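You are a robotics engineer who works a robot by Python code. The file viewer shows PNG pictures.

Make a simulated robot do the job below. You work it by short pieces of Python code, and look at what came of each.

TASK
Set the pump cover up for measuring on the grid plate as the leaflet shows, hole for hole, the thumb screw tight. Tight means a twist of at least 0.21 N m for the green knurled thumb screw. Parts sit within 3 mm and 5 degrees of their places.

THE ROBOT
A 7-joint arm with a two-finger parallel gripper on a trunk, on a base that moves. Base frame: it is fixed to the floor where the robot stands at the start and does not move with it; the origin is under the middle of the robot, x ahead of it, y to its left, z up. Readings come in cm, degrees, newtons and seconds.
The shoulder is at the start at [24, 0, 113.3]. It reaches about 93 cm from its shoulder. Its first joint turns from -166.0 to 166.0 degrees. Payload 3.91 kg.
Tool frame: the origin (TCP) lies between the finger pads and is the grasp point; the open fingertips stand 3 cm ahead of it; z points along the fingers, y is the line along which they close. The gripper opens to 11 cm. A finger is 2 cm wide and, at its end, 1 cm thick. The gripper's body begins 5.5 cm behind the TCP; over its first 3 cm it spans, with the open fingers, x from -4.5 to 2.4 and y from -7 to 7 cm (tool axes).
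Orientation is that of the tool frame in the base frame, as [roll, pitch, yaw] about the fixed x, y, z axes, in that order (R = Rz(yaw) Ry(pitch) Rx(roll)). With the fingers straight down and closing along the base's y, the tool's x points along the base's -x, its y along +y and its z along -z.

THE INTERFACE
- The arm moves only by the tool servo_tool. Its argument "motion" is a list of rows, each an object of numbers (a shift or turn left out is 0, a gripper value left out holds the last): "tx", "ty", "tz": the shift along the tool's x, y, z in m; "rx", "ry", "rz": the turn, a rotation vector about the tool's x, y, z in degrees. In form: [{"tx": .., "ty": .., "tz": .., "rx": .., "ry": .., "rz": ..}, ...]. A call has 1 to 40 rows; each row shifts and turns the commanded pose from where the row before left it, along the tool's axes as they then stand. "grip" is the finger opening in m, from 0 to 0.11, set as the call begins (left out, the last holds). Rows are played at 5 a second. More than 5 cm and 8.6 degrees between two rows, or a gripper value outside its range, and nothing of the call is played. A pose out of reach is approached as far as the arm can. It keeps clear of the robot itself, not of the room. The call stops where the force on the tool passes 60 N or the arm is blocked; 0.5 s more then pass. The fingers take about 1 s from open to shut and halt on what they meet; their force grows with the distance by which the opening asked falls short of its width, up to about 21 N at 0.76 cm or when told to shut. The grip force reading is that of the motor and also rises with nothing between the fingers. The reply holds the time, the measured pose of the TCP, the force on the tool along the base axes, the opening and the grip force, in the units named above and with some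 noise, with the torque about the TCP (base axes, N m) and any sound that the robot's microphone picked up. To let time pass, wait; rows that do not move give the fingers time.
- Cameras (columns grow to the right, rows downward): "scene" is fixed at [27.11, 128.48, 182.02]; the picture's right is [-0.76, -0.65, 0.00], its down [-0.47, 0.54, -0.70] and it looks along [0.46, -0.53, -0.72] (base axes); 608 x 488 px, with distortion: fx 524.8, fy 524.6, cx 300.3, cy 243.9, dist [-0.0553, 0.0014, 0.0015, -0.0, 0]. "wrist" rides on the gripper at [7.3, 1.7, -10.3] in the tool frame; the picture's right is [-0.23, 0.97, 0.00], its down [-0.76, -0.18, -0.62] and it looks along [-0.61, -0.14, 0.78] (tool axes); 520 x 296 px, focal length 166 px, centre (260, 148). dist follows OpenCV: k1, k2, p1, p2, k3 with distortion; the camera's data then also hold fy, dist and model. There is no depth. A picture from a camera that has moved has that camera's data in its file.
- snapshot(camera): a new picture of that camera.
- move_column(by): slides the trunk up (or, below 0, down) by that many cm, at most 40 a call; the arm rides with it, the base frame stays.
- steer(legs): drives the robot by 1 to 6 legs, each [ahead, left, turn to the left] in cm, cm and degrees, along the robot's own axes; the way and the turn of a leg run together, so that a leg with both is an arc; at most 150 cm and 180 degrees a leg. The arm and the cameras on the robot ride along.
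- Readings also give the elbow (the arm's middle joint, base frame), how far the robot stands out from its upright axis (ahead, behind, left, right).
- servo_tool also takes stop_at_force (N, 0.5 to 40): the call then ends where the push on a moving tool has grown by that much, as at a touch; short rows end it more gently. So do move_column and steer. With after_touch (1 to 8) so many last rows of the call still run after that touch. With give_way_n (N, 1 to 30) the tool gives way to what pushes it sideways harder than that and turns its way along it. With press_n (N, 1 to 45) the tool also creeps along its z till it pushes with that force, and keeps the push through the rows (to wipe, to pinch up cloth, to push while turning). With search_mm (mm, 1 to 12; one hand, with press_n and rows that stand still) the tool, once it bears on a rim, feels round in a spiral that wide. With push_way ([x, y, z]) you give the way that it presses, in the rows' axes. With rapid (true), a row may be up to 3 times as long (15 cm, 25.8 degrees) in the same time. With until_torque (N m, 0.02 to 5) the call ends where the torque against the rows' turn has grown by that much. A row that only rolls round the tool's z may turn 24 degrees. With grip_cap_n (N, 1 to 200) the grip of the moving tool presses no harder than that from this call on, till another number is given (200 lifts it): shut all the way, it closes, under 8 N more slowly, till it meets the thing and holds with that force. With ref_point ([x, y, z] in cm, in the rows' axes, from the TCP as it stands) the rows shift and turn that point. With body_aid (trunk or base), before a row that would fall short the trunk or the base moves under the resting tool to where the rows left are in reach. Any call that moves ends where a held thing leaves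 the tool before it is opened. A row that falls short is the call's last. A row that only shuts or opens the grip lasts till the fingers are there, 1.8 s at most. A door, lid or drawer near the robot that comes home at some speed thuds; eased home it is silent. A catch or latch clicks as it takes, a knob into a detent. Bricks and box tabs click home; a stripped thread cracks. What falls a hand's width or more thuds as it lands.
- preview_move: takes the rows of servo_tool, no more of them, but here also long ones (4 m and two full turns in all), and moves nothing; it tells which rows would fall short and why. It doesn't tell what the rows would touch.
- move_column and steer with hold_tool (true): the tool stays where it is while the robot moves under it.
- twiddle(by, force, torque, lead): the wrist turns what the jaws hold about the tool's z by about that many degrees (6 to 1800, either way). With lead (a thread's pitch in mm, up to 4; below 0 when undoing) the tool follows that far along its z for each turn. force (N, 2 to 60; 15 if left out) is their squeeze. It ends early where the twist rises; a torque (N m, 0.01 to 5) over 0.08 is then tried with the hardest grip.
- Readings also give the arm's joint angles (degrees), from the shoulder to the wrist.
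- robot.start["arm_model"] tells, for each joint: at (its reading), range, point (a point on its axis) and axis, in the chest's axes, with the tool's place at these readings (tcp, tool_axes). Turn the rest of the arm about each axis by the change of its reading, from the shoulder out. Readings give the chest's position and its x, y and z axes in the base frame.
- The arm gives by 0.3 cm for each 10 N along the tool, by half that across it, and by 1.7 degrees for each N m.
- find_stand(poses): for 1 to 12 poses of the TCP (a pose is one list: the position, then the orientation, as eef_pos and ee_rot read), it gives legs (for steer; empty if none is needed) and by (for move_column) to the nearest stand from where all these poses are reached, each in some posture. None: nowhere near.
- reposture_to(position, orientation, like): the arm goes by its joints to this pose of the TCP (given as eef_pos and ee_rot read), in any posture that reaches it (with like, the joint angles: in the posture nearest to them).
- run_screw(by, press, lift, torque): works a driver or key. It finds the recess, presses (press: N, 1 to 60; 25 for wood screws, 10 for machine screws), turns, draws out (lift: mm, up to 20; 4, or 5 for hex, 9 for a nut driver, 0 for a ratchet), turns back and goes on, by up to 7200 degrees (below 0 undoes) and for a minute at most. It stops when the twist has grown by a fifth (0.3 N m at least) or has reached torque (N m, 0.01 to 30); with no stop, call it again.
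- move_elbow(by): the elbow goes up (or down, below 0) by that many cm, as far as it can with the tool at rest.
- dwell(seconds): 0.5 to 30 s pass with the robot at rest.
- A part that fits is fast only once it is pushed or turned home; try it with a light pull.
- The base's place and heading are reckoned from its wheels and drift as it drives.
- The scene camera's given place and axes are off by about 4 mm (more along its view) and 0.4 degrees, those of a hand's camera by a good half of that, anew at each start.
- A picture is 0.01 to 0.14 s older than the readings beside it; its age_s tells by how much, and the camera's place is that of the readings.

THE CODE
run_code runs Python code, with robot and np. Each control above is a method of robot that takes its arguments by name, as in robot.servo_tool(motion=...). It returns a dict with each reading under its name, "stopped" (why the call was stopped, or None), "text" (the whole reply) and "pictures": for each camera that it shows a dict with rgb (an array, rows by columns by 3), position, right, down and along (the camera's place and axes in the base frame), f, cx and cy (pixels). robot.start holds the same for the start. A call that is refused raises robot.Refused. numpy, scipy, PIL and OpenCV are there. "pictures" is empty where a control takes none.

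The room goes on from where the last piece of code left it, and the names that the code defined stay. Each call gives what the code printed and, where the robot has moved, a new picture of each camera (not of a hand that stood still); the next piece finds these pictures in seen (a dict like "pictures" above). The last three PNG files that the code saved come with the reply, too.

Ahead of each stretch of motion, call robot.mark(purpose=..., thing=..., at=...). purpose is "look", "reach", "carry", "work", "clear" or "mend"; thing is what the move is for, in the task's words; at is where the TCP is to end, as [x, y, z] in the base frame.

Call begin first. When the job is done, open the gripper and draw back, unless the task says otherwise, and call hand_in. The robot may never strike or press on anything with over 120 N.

Request:
begin()

```text
The code runs in /workdir/runs/start0.
clock: 0.0
eef_pos: [49.5, -32.84, 118.3]
ee_rot: [180.0, 0.0, 179.9]
wrist_force: [-0.6, -0.6, 0.5]
wrist_torque: [-0.02, 0.03, -0.02]
grip_width: 11.0
grip_force: 0.1
joint angles: [108.6, 106.8, -62.8, 106.1, 115.2, -109.8, 6.2]
elbow: [15.98, -33.49, 125.29]
trunk travel left (down, up): [-64.8, 3.5]
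robot x, y, heading: [-0.0, 0.17, 0.0]
stands out: [54.1, 34.0, 34.0, 41.1]
chest position: [13.9, -0.07, 113.21]
chest axes: [[1.0, 0.0, 0.0], [0.0, 1.0, 0.0], [0.0, 0.0, 1.0]]
at 0 s; pictures: scene, wrist
```

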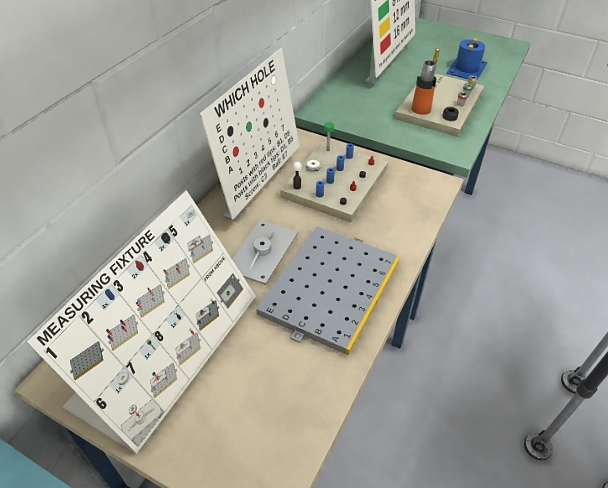

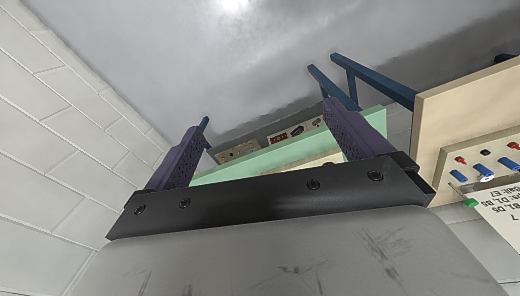

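```python
from PIL import Image
import cv2, json
print({k:v for k,v in robot.start.items() if k not in('pictures','text')})
for c,p in robot.start['pictures'].items():
    print(c,{k:v for k,v in p.items() if k!='rgb'})
def crop(rgb,box,s,name):
    im=Image.fromarray(rgb.astype(np.uint8)).crop(box)
    im=im.resize((im.width*s,im.height*s),Image.BICUBIC); im.save(name)
r=robot.snapshot(camera='scene')
print(r.keys())
acc=[]
for i in range(12):
    r=robot.snapshot(camera='scene'); acc.append(r['pictures']['scene']['rgb'].astype(float))
S0=np.mean(acc,0); SC=r['pictures']['scene']
print(np.std(acc,0).mean(), r.get('clock'))
crop(S0,(20,180,270,460),5,'a.png')
crop(S0,(190,40,400,230),6,'b.png')
crop(S0,(220,200,420,370),6,'c.png')
```

```text
{'stopped': None, 'clock': 0.0, 'eef_pos': [49.5, -32.84, 118.3], 'ee_rot': [180.0, 0.0, 179.9], 'wrist_force': [-0.6, -0.6, 0.5], 'wrist_torque': [-0.02, 0.03, -0.02], 'grip_width': 11.0, 'grip_force': 0.1, 'joint angles': [108.6, 106.8, -62.8, 106.1, 115.2, -109.8, 6.2], 'elbow': [15.98, -33.49, 125.29], 'trunk travel left (down, up)': [-64.8, 3.5], 'robot x, y, heading': [-0.0, 0.17, 0.0], 'stands out': [54.1, 34.0, 34.0, 41.1], 'chest position': [13.9, -0.07, 113.21], 'chest axes': [[1.0, 0.0, 0.0], [0.0, 1.0, 0.0], [0.0, 0.0, 1.0]], 'arm_model': {'at': [108.6, 106.82, -62.83, 106.12, 115.15, -109.82, 6.23], 'range': [[-164.0, 164.0], [-66.0, 124.0], [-147.0, 147.0], [2.0, 147.0], [-164.0, 164.0], [-115.0, 115.0], [-172.0, 172.0]], 'point': [[10.0, 0.0, 10.0], [10.0, 0.0, 0.0], [6.7, -9.8, 3.13], [2.13, -33.22, 11.96], [12.74, -35.3, 17.28], [35.64, -32.86, 25.59], [35.64, -32.86, 18.59]], 'axis': [[0.0, 0.0, -1.0], [-0.9478, 0.3189, 0.0], [-0.3053, -0.9072, 0.2894], [-0.3507, 0.3897, 0.8516], [0.9353, 0.0997, 0.3396], [0.1061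, -0.9944, -0.0004], [0.0005, 0.0005, -1.0]], 'slides': [False, False, False, False, False, False, False], 'tcp': [35.65, -32.85, 5.09], 'tool_axes': [[-1.0, 0.0025, -0.0005], [0.0025, 1.0, 0.0005], [0.0005, 0.0005, -1.0]]}}
scene {'position': array([ 27.11, 128.48, 182.02]), 'right': array([-0.7564, -0.6542,  0.    ]), 'down': array([-0.4695,  0.5428, -0.6963]), 'along': array([ 0.4555, -0.5267, -0.7177]), 'f': 524.8, 'cx': 300.3, 'cy': 243.9, 'fy': 524.6, 'dist': array([-0.0553,  0.0014,  0.0015, -0.    ,  0.    ]), 'model': 'radial', 'age_s': 0.087}
wrist {'position': array([ 42.31, -31.03, 128.83]), 'right': array([0.2292, 0.9734, 0.001 ]), 'down': array([ 0.7609, -0.1798,  0.6234]), 'along': array([ 0.607 , -0.1421, -0.7819]), 'f': 165.9, 'cx': 260.0, 'cy': 148.0, 'age_s': 0.095}
dict_keys(['stopped', 'text', 'taken', 'pictures'])
0.733345516499983 None
at 0 s; pictures: a.png, b.png, c.png
```

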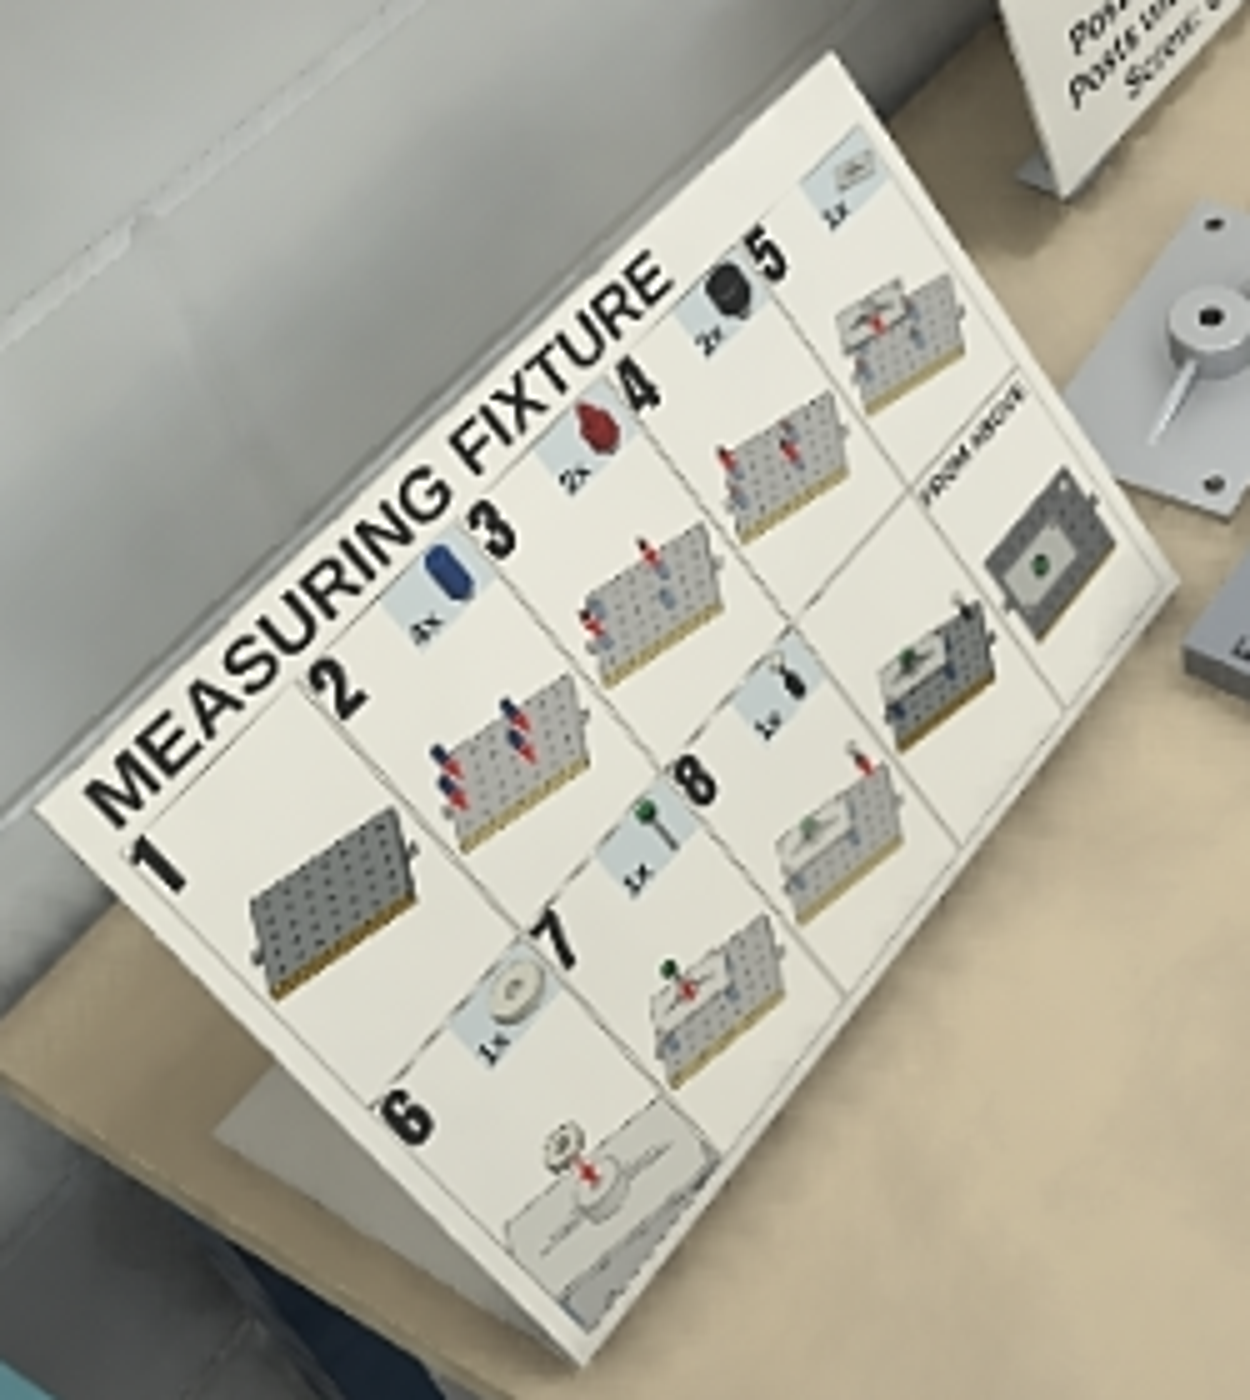

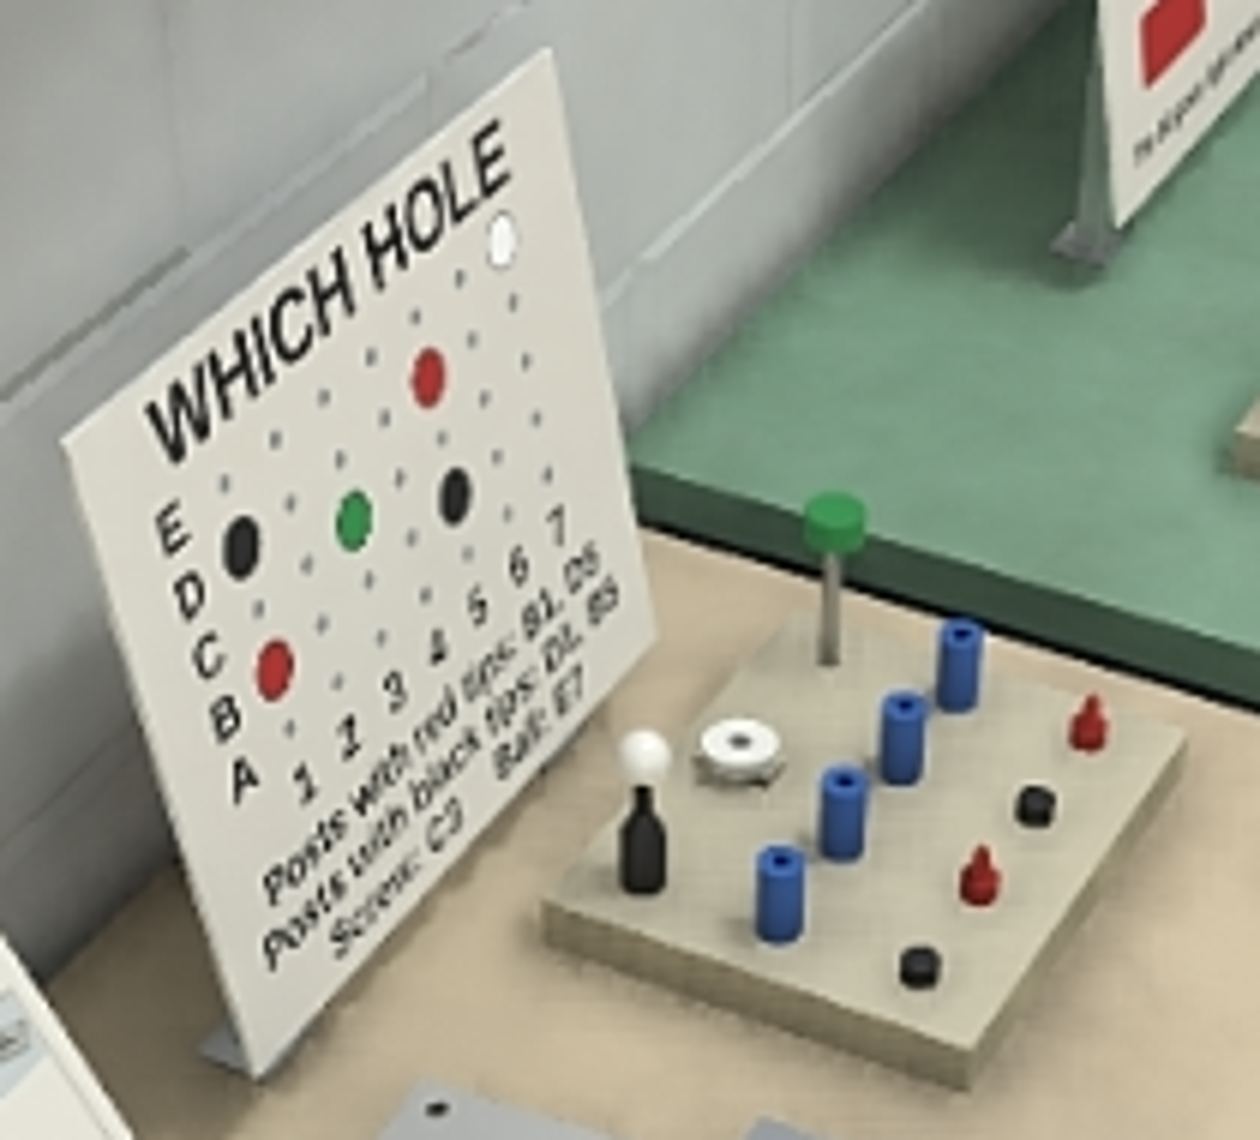

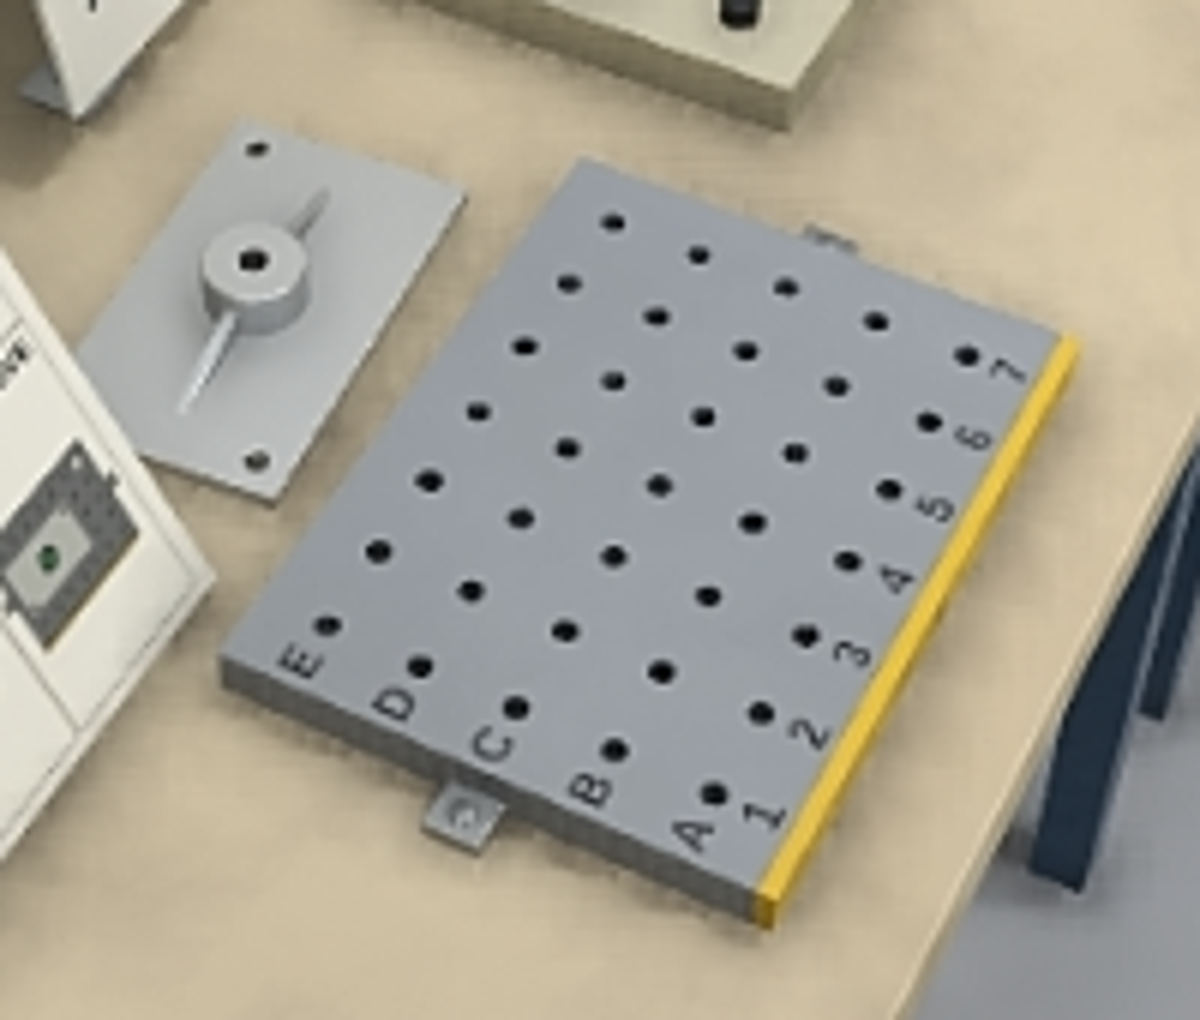

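```python
def snap(cam,n=8):
    acc=[]
    for i in range(n):
        p=robot.snapshot(camera=cam)['pictures'][cam]; acc.append(p['rgb'].astype(float))
    p=dict(p); p['rgb']=np.mean(acc,0); return p
W0=snap('wrist'); SC=dict(SC); SC['rgb']=S0
print({k:v for k,v in W0.items() if k!='rgb'})
crop(W0['rgb'],(400,50,520,240),7,'a.png')
def rect(rgb,pts,w,h,name):
    H=cv2.getPerspectiveTransform(np.float32(pts),np.float32([[0,0],[w,0],[w,h],[0,h]]))
    Image.fromarray(np.clip(cv2.warpPerspective(rgb.astype(np.float32),H,(w,h),flags=cv2.INTER_LANCZOS4),0,255).astype(np.uint8)).save(name)
rect(S0,[(20+35/5-.5,180+808/5-.5),(20+835/5-.5,180+50/5-.5),(20+1180/5-.5,180+582/5-.5),(20+582/5-.5,180+1368/5-.5)],1600,1000,'b.png')
rect(S0,[(190+62/6-.5,40+440/6-.5),(190+550/6-.5,40+46/6-.5),(190+657/6-.5,40+638/6-.5),(190+257/6-.5,40+1078/6-.5)],900,900,'c.png')
```

```text
{'position': array([ 42.31, -31.03, 128.83]), 'right': array([0.2292, 0.9734, 0.001 ]), 'down': array([ 0.7609, -0.1798,  0.6234]), 'along': array([ 0.607 , -0.1421, -0.7819]), 'f': 165.9, 'cx': 260.0, 'cy': 148.0, 'age_s': 0.095}
at 0 s; pictures: a.png, b.png, c.png
```

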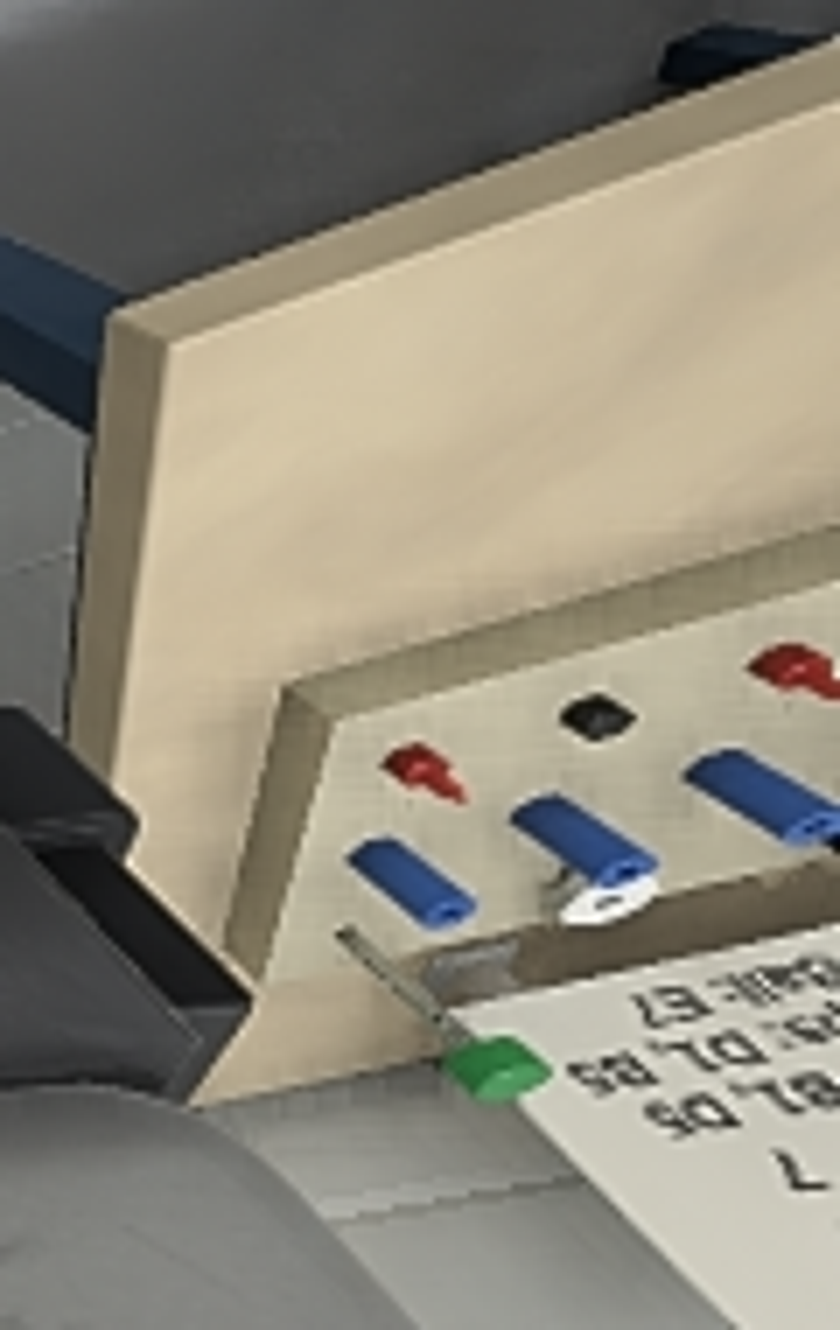

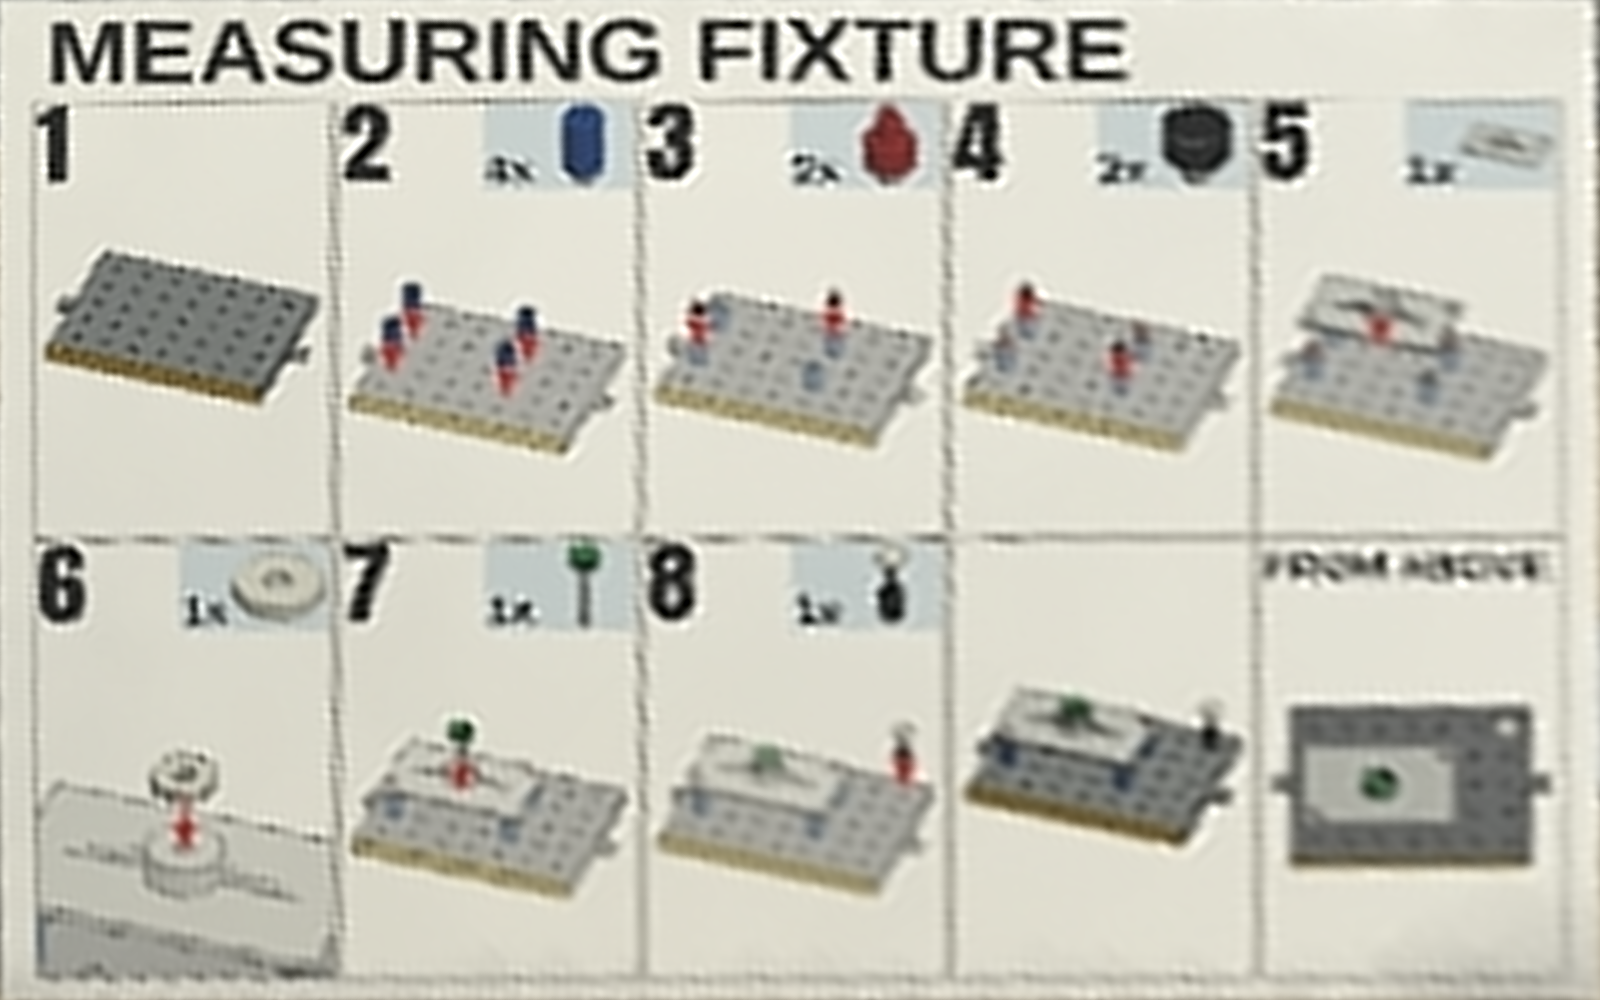

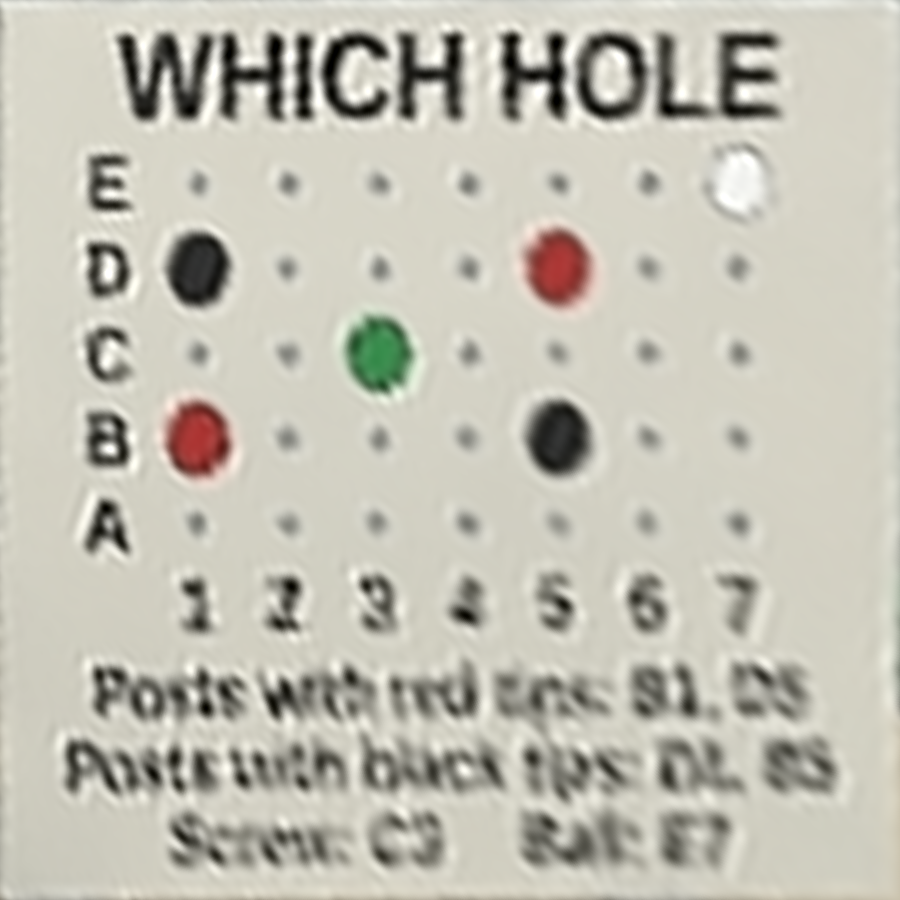

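```python
from scipy.spatial.transform import Rotation as Rot
from scipy.optimize import least_squares
np.set_printoptions(precision=2,suppress=True,linewidth=150)
def camR(p): return np.array([p['right'],p['down'],p['along']],float).T
def ray(p,u,v):
    K=np.array([[p['f'],0,p['cx']],[0,p.get('fy',p['f']),p['cy']],[0,0,1]])
    d=np.array(p.get('dist',np.zeros(5)),float)
    x=cv2.undistortPoints(np.array([[[u,v]]],float),K,d)[0,0]
    w=camR(p)@np.array([x[0],x[1],1]); return np.array(p['position'],float),w/np.linalg.norm(w)
def proj(p,X):
    X=np.atleast_2d(np.array(X,float)); c=(X-p['position'])@camR(p); x=c[:,0]/c[:,2]; y=c[:,1]/c[:,2]
    if 'dist' in p:
        k1,k2,p1,p2,k3=p['dist']; r2=x*x+y*y; g=1+k1*r2+k2*r2*r2
        x,y=x*g+2*p1*x*y+p2*(r2+2*x*x),y*g+p1*(r2+2*y*y)+2*p2*x*y
    return np.c_[p['f']*x+p['cx'],p.get('fy',p['f'])*y+p['cy']]
def onz(p,u,v,z):
    o,d=ray(p,u,v); return o+d*(z-o[2])/d[2]
def tri(obs):
    A=np.zeros((3,3));b=np.zeros(3);R=[]
    for p,u,v in obs:
        o,d=ray(p,u,v);M=np.eye(3)-np.outer(d,d);A+=M;b+=M@o;R.append((M,o))
    X=np.linalg.solve(A,b);return X,[round(np.linalg.norm(M@(X-o)),2) for M,o in R]
sb=lambda x,y:(SC,190+x/6-.5,40+y/6-.5)
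sc=lambda x,y:(SC,220+x/6-.5,200+y/6-.5)
wa=lambda x,y:(W0,400+x/7-.5,50+y/7-.5)
for n,a,b in [('tray corner',sb(1187,733),wa(338,718)),('red tip',sb(1094,694),wa(466,800)),('post4',sb(962,632),wa(450,912)),('post3',sb(905,703),wa(628,871)),('washer',sb(741,741),wa(610,903)),('screw',sb(835,510),wa(513,1080)),('screwbase',sb(828,663),wa(343,933)),('tablecorner',(SC,462,178),wa(170,347))]:
    print(n,tri([a,b]))
```

```text
tray corner (array([88.47, 18.6 , 89.18]), [np.float64(0.21), np.float64(0.21)])
red tip (array([91.61, 22.49, 92.16]), [np.float64(0.18), np.float64(0.18)])
post4 (array([98.4 , 24.01, 93.29]), [np.float64(0.27), np.float64(0.27)])
post3 (array([96.98, 30.33, 93.3 ]), [np.float64(0.25), np.float64(0.25)])
washer (array([103.08,  35.01,  90.84]), [np.float64(0.16), np.float64(0.16)])
screw (array([105.19,  25.64,  98.07]), [np.float64(0.26), np.float64(0.26)])
screwbase (array([105.25,  25.6 ,  89.2 ]), [np.float64(0.18), np.float64(0.18)])
tablecorner (array([69.4 ,  7.41, 86.4 ]), [np.float64(0.27), np.float64(0.27)])
at 0 s; pictures: none, as the robot has not moved
```

```python
def blob(rgb,u,v,r=4):
    g=rgb.mean(2); 
    for it in range(3):
        u0,v0=int(round(u)),int(round(v)); P=g[v0-r:v0+r+1,u0-r:u0+r+1]
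        bg=np.percentile(P,70); w=np.clip(bg-P-0.2*(bg-P.min()),0,None)
        yy,xx=np.mgrid[-r:r+1,-r:r+1]; w=w*((xx**2+yy**2)<=r*r+1)
        u=u0+(w*xx).sum()/w.sum(); v=v0+(w*yy).sum()/w.sum()
    return u,v
H=cv2.getPerspectiveTransform(np.float32([[0,0],[4,0],[0,6],[4,6]]),np.float32([sc(714,794)[1:],sc(328,626)[1:],sc(967,356)[1:],sc(613,222)[1:]]))
IJ=np.array([(i,j) for i in range(5) for j in range(7)],float)
uv=cv2.perspectiveTransform(IJ[None],H)[0]
SUV=np.array([blob(S0,u,v,3) for u,v in uv])
def grid(q,IJ=IJ):
    x,y,z,a,s=q; a=np.radians(a); e1=np.array([np.cos(a),np.sin(a),0]); e2=np.array([np.sin(a),-np.cos(a),0])
    IJ=np.atleast_2d(IJ)
    return np.array([x,y,z])+s*((IJ[:,:1]-2)*e1+(IJ[:,1:]-2)*e2)
for z in (88,88.5,89):
    f=least_squares(lambda q:(proj(SC,grid([q[0],q[1],z,q[2],q[3]]))-SUV).ravel(),[80,60,0,4]); print(z,f.x,np.std(f.fun))
for n,a,z in [('p1',sb(781,858),93.3),('p2',sb(845,778),93.3),('p3',sb(905,703),93.3),('p4',sb(962,632),93.3),('k1',sb(920,958),90.3),('r1',sb(982,846),92.1),('k2',sb(1036,798),90.3),('r2',sb(1094,694),92.1),('ballbase',sb(643,880),89.2),('washer',sb(741,741),90.8),('screw',sb(835,510),98.1),
 ('tray',sb(542,903),89.2),('tray',sb(972,1050),89.2),('tray',sb(1187,733),89.2),('coverh',sc(257,149),87.1),('coverh',sc(257,461),87.1),('boss',sc(254,261),89),
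 ('card',sb(257,1078),86.5),('leaf',(SC,20+1180/5,180+582/5),86.5),('leaf',(SC,20+582/5,180+1368/5),86.5),('tab',(SC,462,178),86.5),('tab',(SC,310,487),86.5)]:
    print(n,onz(*a,z))
# top view
def topview(p,z,x0,x1,y0,y1,s,name=None):
    xs=np.arange(x1,x0,-1/s); ys=np.arange(y1,y0,-1/s)
    Y,X=np.meshgrid(ys,xs); uv=proj(p,np.c_[X.ravel(),Y.ravel(),np.full(X.size,z)]).astype(np.float32)
    im=cv2.remap(p['rgb'].astype(np.float32),uv[:,0].reshape(X.shape),uv[:,1].reshape(X.shape),cv2.INTER_CUBIC)
    im=np.clip(im,0,255).astype(np.uint8)
    if name: Image.fromarray(im).save(name)
    return im
topview(SC,86.5,50,130,0,120,10,'a.png');
```

```text
88 [72.94 67.95 12.78  4.02] 0.08945777077909396
88.5 [72.7  68.28 12.78  4.  ] 0.08945777078000564
89 [72.45 68.6  12.78  3.97] 0.08945777077919692
p1 [94.42 42.77 93.3 ]
p2 [95.86 36.41 93.3 ]
p3 [97.3  30.08 93.3 ]
p4 [98.73 23.75 93.3 ]
k1 [87.61 41.24 90.3 ]
r1 [89.01 35.   92.1 ]
k2 [90.48 28.6  90.3 ]
r2 [91.87 22.24 92.1 ]
ballbase [101.32  44.2   89.2 ]
washer [103.32  34.82  90.8 ]
screw [105.5   25.38  98.1 ]
tray [103.73  48.46  89.2 ]
tray [82.91 43.54 89.2 ]
tray [88.7  18.44 89.2 ]
coverh [99.53 59.92 87.1 ]
coverh [87.15 72.86 87.1 ]
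boss [93.55 66.21 89.  ]
card [107.42  63.27  86.5 ]
leaf [84.41 77.88 86.5 ]
leaf [ 75.36 118.93  86.5 ]
tab [69.65  7.35 86.5 ]
tab [ 47.39 102.41  86.5 ]
at 0 s; pictures: a.png
```

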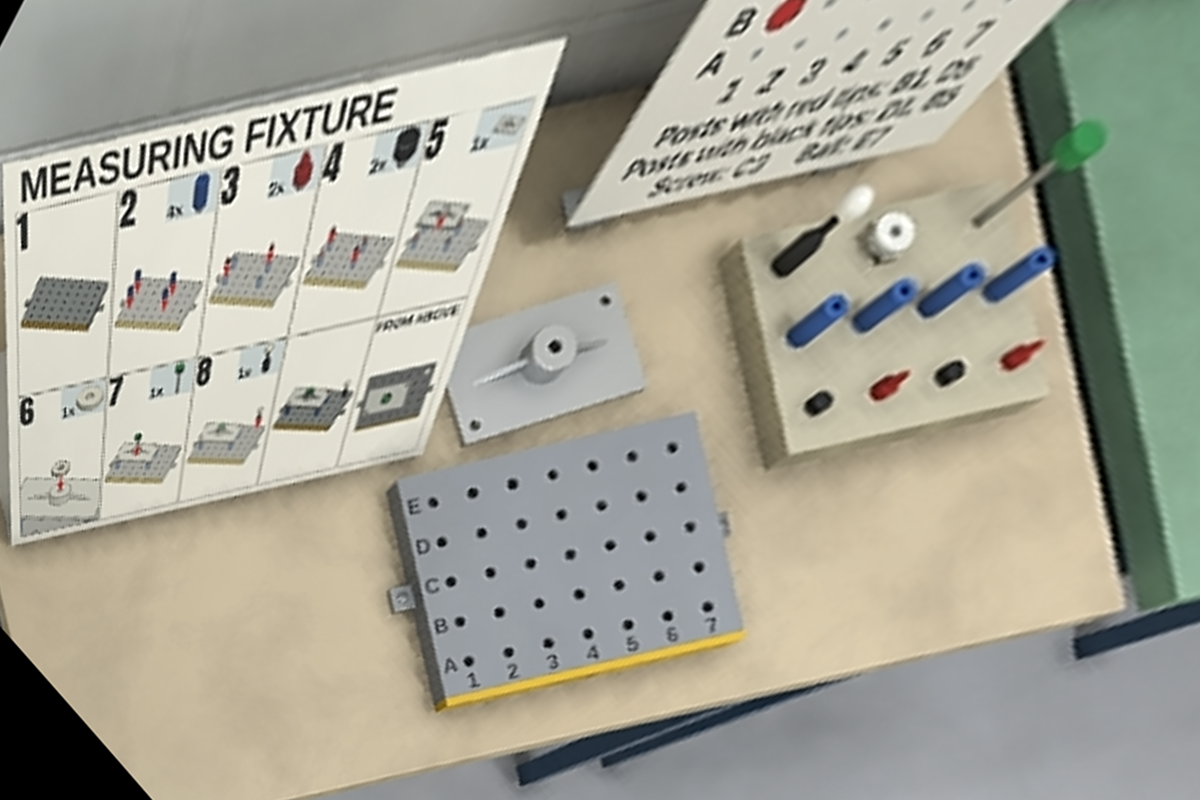

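```python
print(onz(SC,540,447,2),onz(SC,572,382,2),onz(SC,397,347,0),onz(SC,413,320,0))
P=[[105.5,25.4,110,180,0,-167.2],[105.5,25.4,98,180,0,-167.2],[91.9,22.2,92,180,0,-167.2],[67,75.2,93,180,0,-167.2],[70.6,59.6,93,180,0,-167.2],[93.5,66.2,90,180,0,-167.2]]
print(robot.find_stand(poses=P)['text'])
robot.mark(purpose='reach',thing='blue posts on the tray',at=[76.4,9.2,118.3])
r=robot.steer(legs=[[24.0,27.7,12.8]]); print(r['text'])
```

```text
[12.27 16.46  2.  ] [ 13.35 -16.18   2.  ] [74.61 13.37  0.  ] [76.95 -2.36  0.  ]
legs: [[30.0, 22.5, 0.0]]
by: 0.0
clock: 2.9
eef_pos: [76.35, 9.61, 118.3]
ee_rot: [180.0, 0.0, -166.6]
wrist_force: [-0.7, -1.5, 0.9]
wrist_torque: [0.02, 0.01, -0.01]
grip_width: 11.0
grip_force: 0.0
joint angles: [108.6, 106.8, -62.8, 106.1, 115.1, -109.8, 6.2]
elbow: [43.99, 1.44, 125.22]
trunk travel left (down, up): [-64.8, 3.5]
robot x, y, heading: [20.26, 30.13, 13.5]
stands out: [54.1, 34.0, 34.0, 41.1]
chest position: [34.06, 33.25, 113.27]
chest axes: [[0.9724, 0.2334, 0.0003], [-0.2334, 0.9724, 0.0003], [-0.0002, -0.0004, 1.0]]
at 3 s; pictures: scene, wrist
```

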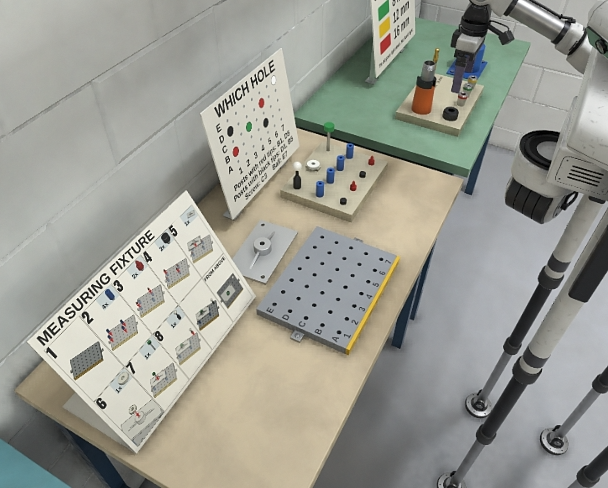

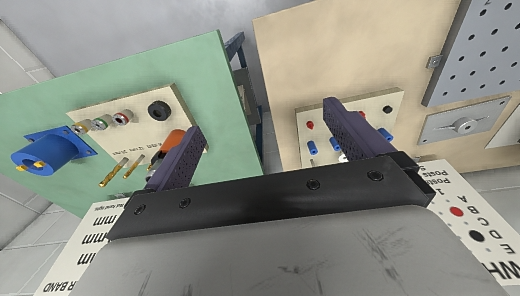

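```python
LOG=[]; ST=r
def Rof(rpy): return Rot.from_euler('xyz',rpy,degrees=True)
def view(tag,n=6):
    p=snap('wrist',n); p['tag']=tag; p['eef']=np.array(ST['eef_pos']); p['rot']=np.array(ST['ee_rot']); p['grip']=ST['grip_width']; LOG.append(p); return p
W1=view('stand')
YAW=-167.2; RD=Rof([180,0,YAW])
E1=np.array([np.cos(np.radians(12.8)),np.sin(np.radians(12.8)),0]); E2=np.array([-E1[1],E1[0],0]); EZ=np.array([0,0,1.])
def rows_for(pts,p0,R0,R1=None,step=3.5,ease=True):
    pts=[np.array(p0,float)]+[np.array(p,float) for p in pts]; R1=R0 if R1 is None else R1
    L=np.r_[0,np.cumsum([np.linalg.norm(b-a) for a,b in zip(pts,pts[1:])])]
    rv=(R0.inv()*R1).as_rotvec(); k=1.35 if ease else 1
    n=max(1,int(np.ceil(k*L[-1]/step)),int(np.ceil(k*np.degrees(np.linalg.norm(rv))/8)))
    t=np.arange(1,n+1)/n
    if ease: t=t-0.35*np.sin(2*np.pi*t)/(2*np.pi)
    rows=[];p=pts[0];R=R0
    for s in t:
        q=np.array([np.interp(s*L[-1],L,[a[i] for a in pts]) for i in range(3)]) if L[-1]>0 else p
        Rn=R0*Rot.from_rotvec(rv*s); d=R.inv().apply(q-p)/100; w=np.degrees((R.inv()*Rn).as_rotvec())
        rows.append(dict(tx=float(d[0]),ty=float(d[1]),tz=float(d[2]),rx=float(w[0]),ry=float(w[1]),rz=float(w[2]))); p=q;R=Rn
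    return rows
def brief(r):
    print('t',r['clock'],'pos',r['eef_pos'],'rot',r['ee_rot'],'F',r['wrist_force'],'T',r['wrist_torque'],'w',r['grip_width'],r['grip_force'],'stop',r['stopped'])
    known=('clock','eef_pos','ee_rot','wrist_force','wrist_torque','grip_','joint angles','elbow','trunk','robot x','stands','chest')
    for l in r['text'].split('\n'):
        if l.strip() and not l.startswith(known): print('   |',l)
def servo(rows,**k):
    global ST
    ST=robot.servo_tool(motion=rows,**k); brief(ST); return ST
def go(pts,R1=None,step=3.5,ease=True,**k):
    if np.ndim(pts)==1: pts=[pts]
    return servo(rows_for(pts,ST['eef_pos'],Rof(ST['ee_rot']),R1,step,ease),**k)
for T in ([94.4,42.8,103],[105.5,25.4,112],[67,75.2,93],[70.6,59.6,93],[93.5,66.2,90]):
    print(robot.preview_move(motion=rows_for([[94.4,42.8,103.1],T],ST['eef_pos'],Rof(ST['ee_rot']),RD))['text'])
```

```text
every row is in reach
every row is in reach
every row is in reach
every row is in reach
every row is in reach
at 3 s; pictures: scene, wrist
```

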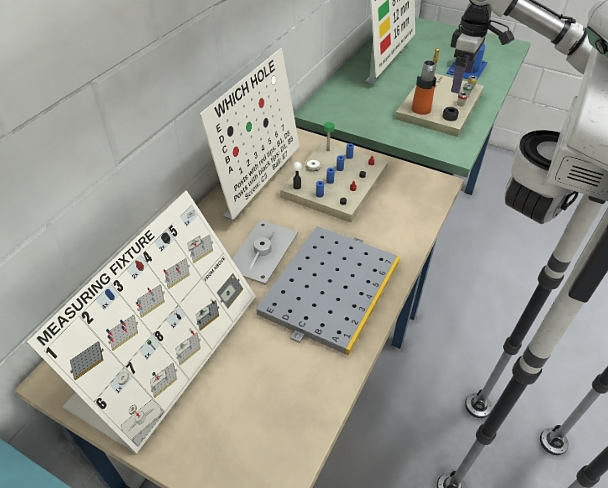

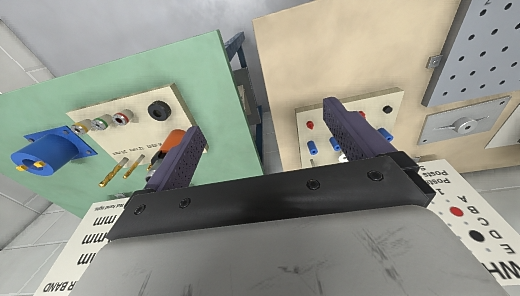

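```python
robot.mark(purpose='reach',thing='first blue post',at=[94.4,42.8,93.5])
r=go([94.4,42.8,102],RD,grip=0.045); print(r['text'])
W2=view('above p1'); crop(W2['rgb'],(0,0,520,296),3,'a.png')
```

```text
t 6.6 pos [94.59, 42.87, 102.01] rot [-179.9, -0.2, -167.2] F [0.1, 0.1, -0.5] T [0.0, 0.0, 0.01] w 4.56 0.2 stop None
   | joints allow a turn about the tool's z of: [130.0, -210.0]
clock: 6.6
eef_pos: [94.59, 42.87, 102.01]
ee_rot: [-179.9, -0.2, -167.2]
wrist_force: [0.1, 0.1, -0.5]
wrist_torque: [0.0, 0.0, 0.01]
grip_width: 4.56
grip_force: 0.2
joint angles: [55.9, 106.7, -90.6, 98.9, 106.5, -87.1, 43.2]
elbow: [71.53, 15.31, 123.37]
joints allow a turn about the tool's z of: [130.0, -210.0]
trunk travel left (down, up): [-64.8, 3.5]
robot x, y, heading: [20.28, 30.17, 13.5]
stands out: [80.2, 34.0, 34.0, 34.1]
chest position: [34.08, 33.25, 113.13]
chest axes: [[0.9723, 0.2335, 0.0001], [-0.2335, 0.9723, 0.0001], [-0.0001, -0.0001, 1.0]]
at 7 s; pictures: scene, wrist, a.png
```

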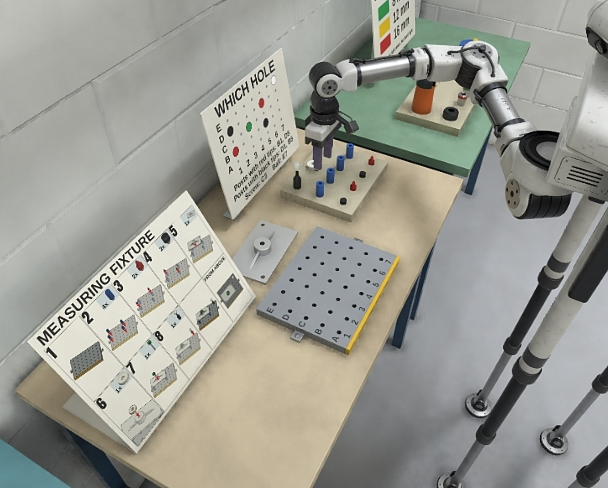

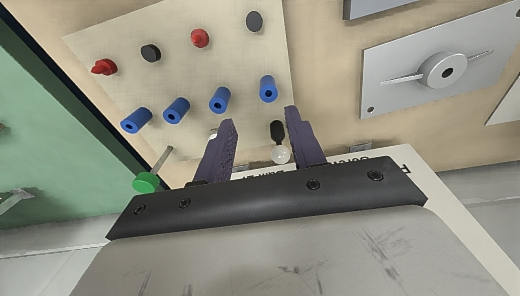

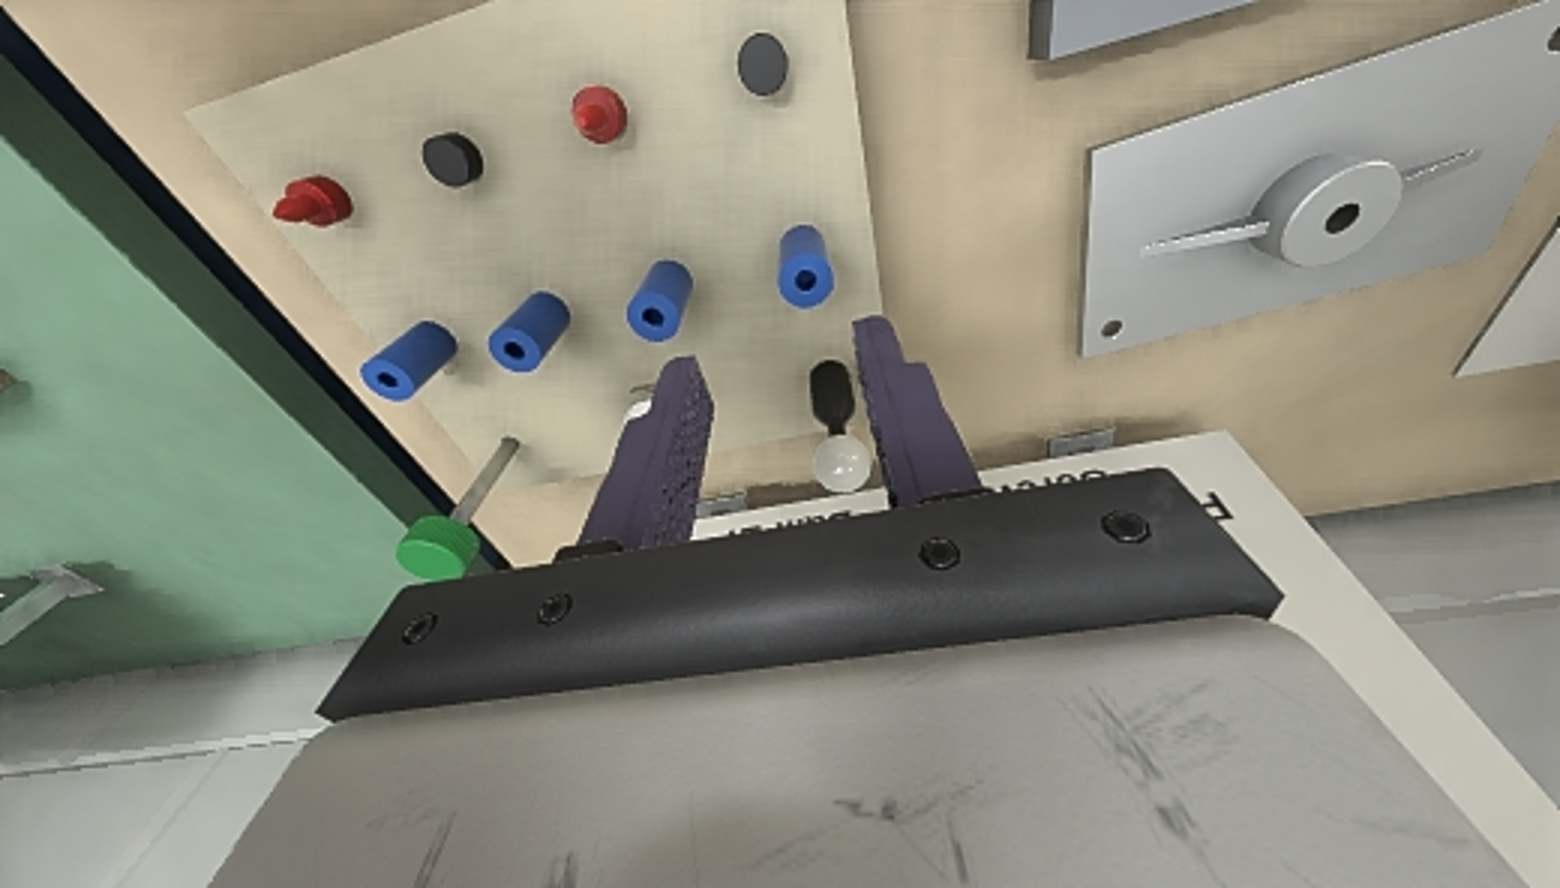

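```python
def show(p,box,s,name,pts=None,lines=None):
    im=Image.fromarray(np.clip(p['rgb'],0,255).astype(np.uint8)).crop(box); im=np.array(im.resize((im.width*s,im.height*s),Image.BICUBIC))
    T=lambda X:((proj(p,X)-box[:2]+.5)*s-.5)
    if pts is not None:
        for u,v in T(pts):
            if abs(u)<1e4 and abs(v)<1e4: cv2.drawMarker(im,(int(round(u)),int(round(v))),(255,255,0),cv2.MARKER_CROSS,9,1)
    for l in (lines or []):
        cv2.polylines(im,[np.round(T(l)*16).astype(np.int32)],False,(0,255,0),1,cv2.LINE_AA,4)
    Image.fromarray(im).save(name)
def circ(c,r,n=48):
    t=np.linspace(0,2*np.pi,n); return np.array(c)+r*np.c_[np.cos(t),np.sin(t),0*t]
def tool2w(p,X): return p['eef']+Rof(p['rot']).apply(X)
for p in LOG:
    R=Rof(p['rot']); print(R.inv().apply(p['position']-p['eef']), (R.inv().as_matrix()@camR(p)).T.round(4).tolist())
w2=lambda x,y:(W2,x/3-.5,y/3-.5)
for n,a,b in [('p1',sb(781,858),w2(805,280)),('p2',sb(845,778),w2(653,315)),('p3',sb(905,703),w2(514,349)),('p4',sb(962,632),w2(388,379)),('coverh',sc(257,149),w2(1112,329)),('boss',sc(254,261),w2(1343,218))]:
    print(n,tri([a,b]),onz(*b,93.2))
def fing(p):
    g=p['grip']/2
    return [tool2w(p,[[1,s*g,3],[1,s*(g+1),3],[-1,s*(g+1),3],[-1,s*g,3],[1,s*g,3],[1,s*g,-3]]) for s in(1,-1)]
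show(W2,(180,60,350,200),8,'a.png',lines=fing(W2))
show(W1,(280,0,520,180),6,'b.png',pts=grid([72.7,68.28,88.5,12.78,4]),lines=fing(W1))
S2=snap('scene'); show(S2,(280,90,380,210),10,'c.png',lines=fing(W2))
```

```text
[  7.28   1.71 -10.42] [[-0.2278, 0.9737, -0.0019], [-0.7608, -0.1791, -0.6239], [-0.6078, -0.1407, 0.7816]]
[  7.27   1.82 -10.41] [[-0.2267, 0.974, 0.0001], [-0.7604, -0.1769, -0.6249], [-0.6086, -0.1417, 0.7807]]
p1 (array([93.68, 43.82, 94.38]), [np.float64(0.07), np.float64(0.07)]) [94.18 43.89 93.2 ]
p2 (array([94.69, 38.17, 94.99]), [np.float64(0.12), np.float64(0.12)]) [95.6  37.71 93.2 ]
p3 (array([95.49, 33.02, 95.89]), [np.float64(0.24), np.float64(0.24)]) [97.11 31.49 93.2 ]
p4 (array([95.9 , 28.67, 97.18]), [np.float64(0.45), np.float64(0.45)]) [98.57 25.34 93.2 ]
coverh (array([98.88, 60.5 , 87.88]), [np.float64(0.05), np.float64(0.05)]) [96.29 56.7  93.2 ]
boss (array([92.88, 66.79, 89.87]), [np.float64(0.04), np.float64(0.04)]) [92.   63.27 93.2 ]
at 7 s; pictures: a.png, b.png, c.png
```

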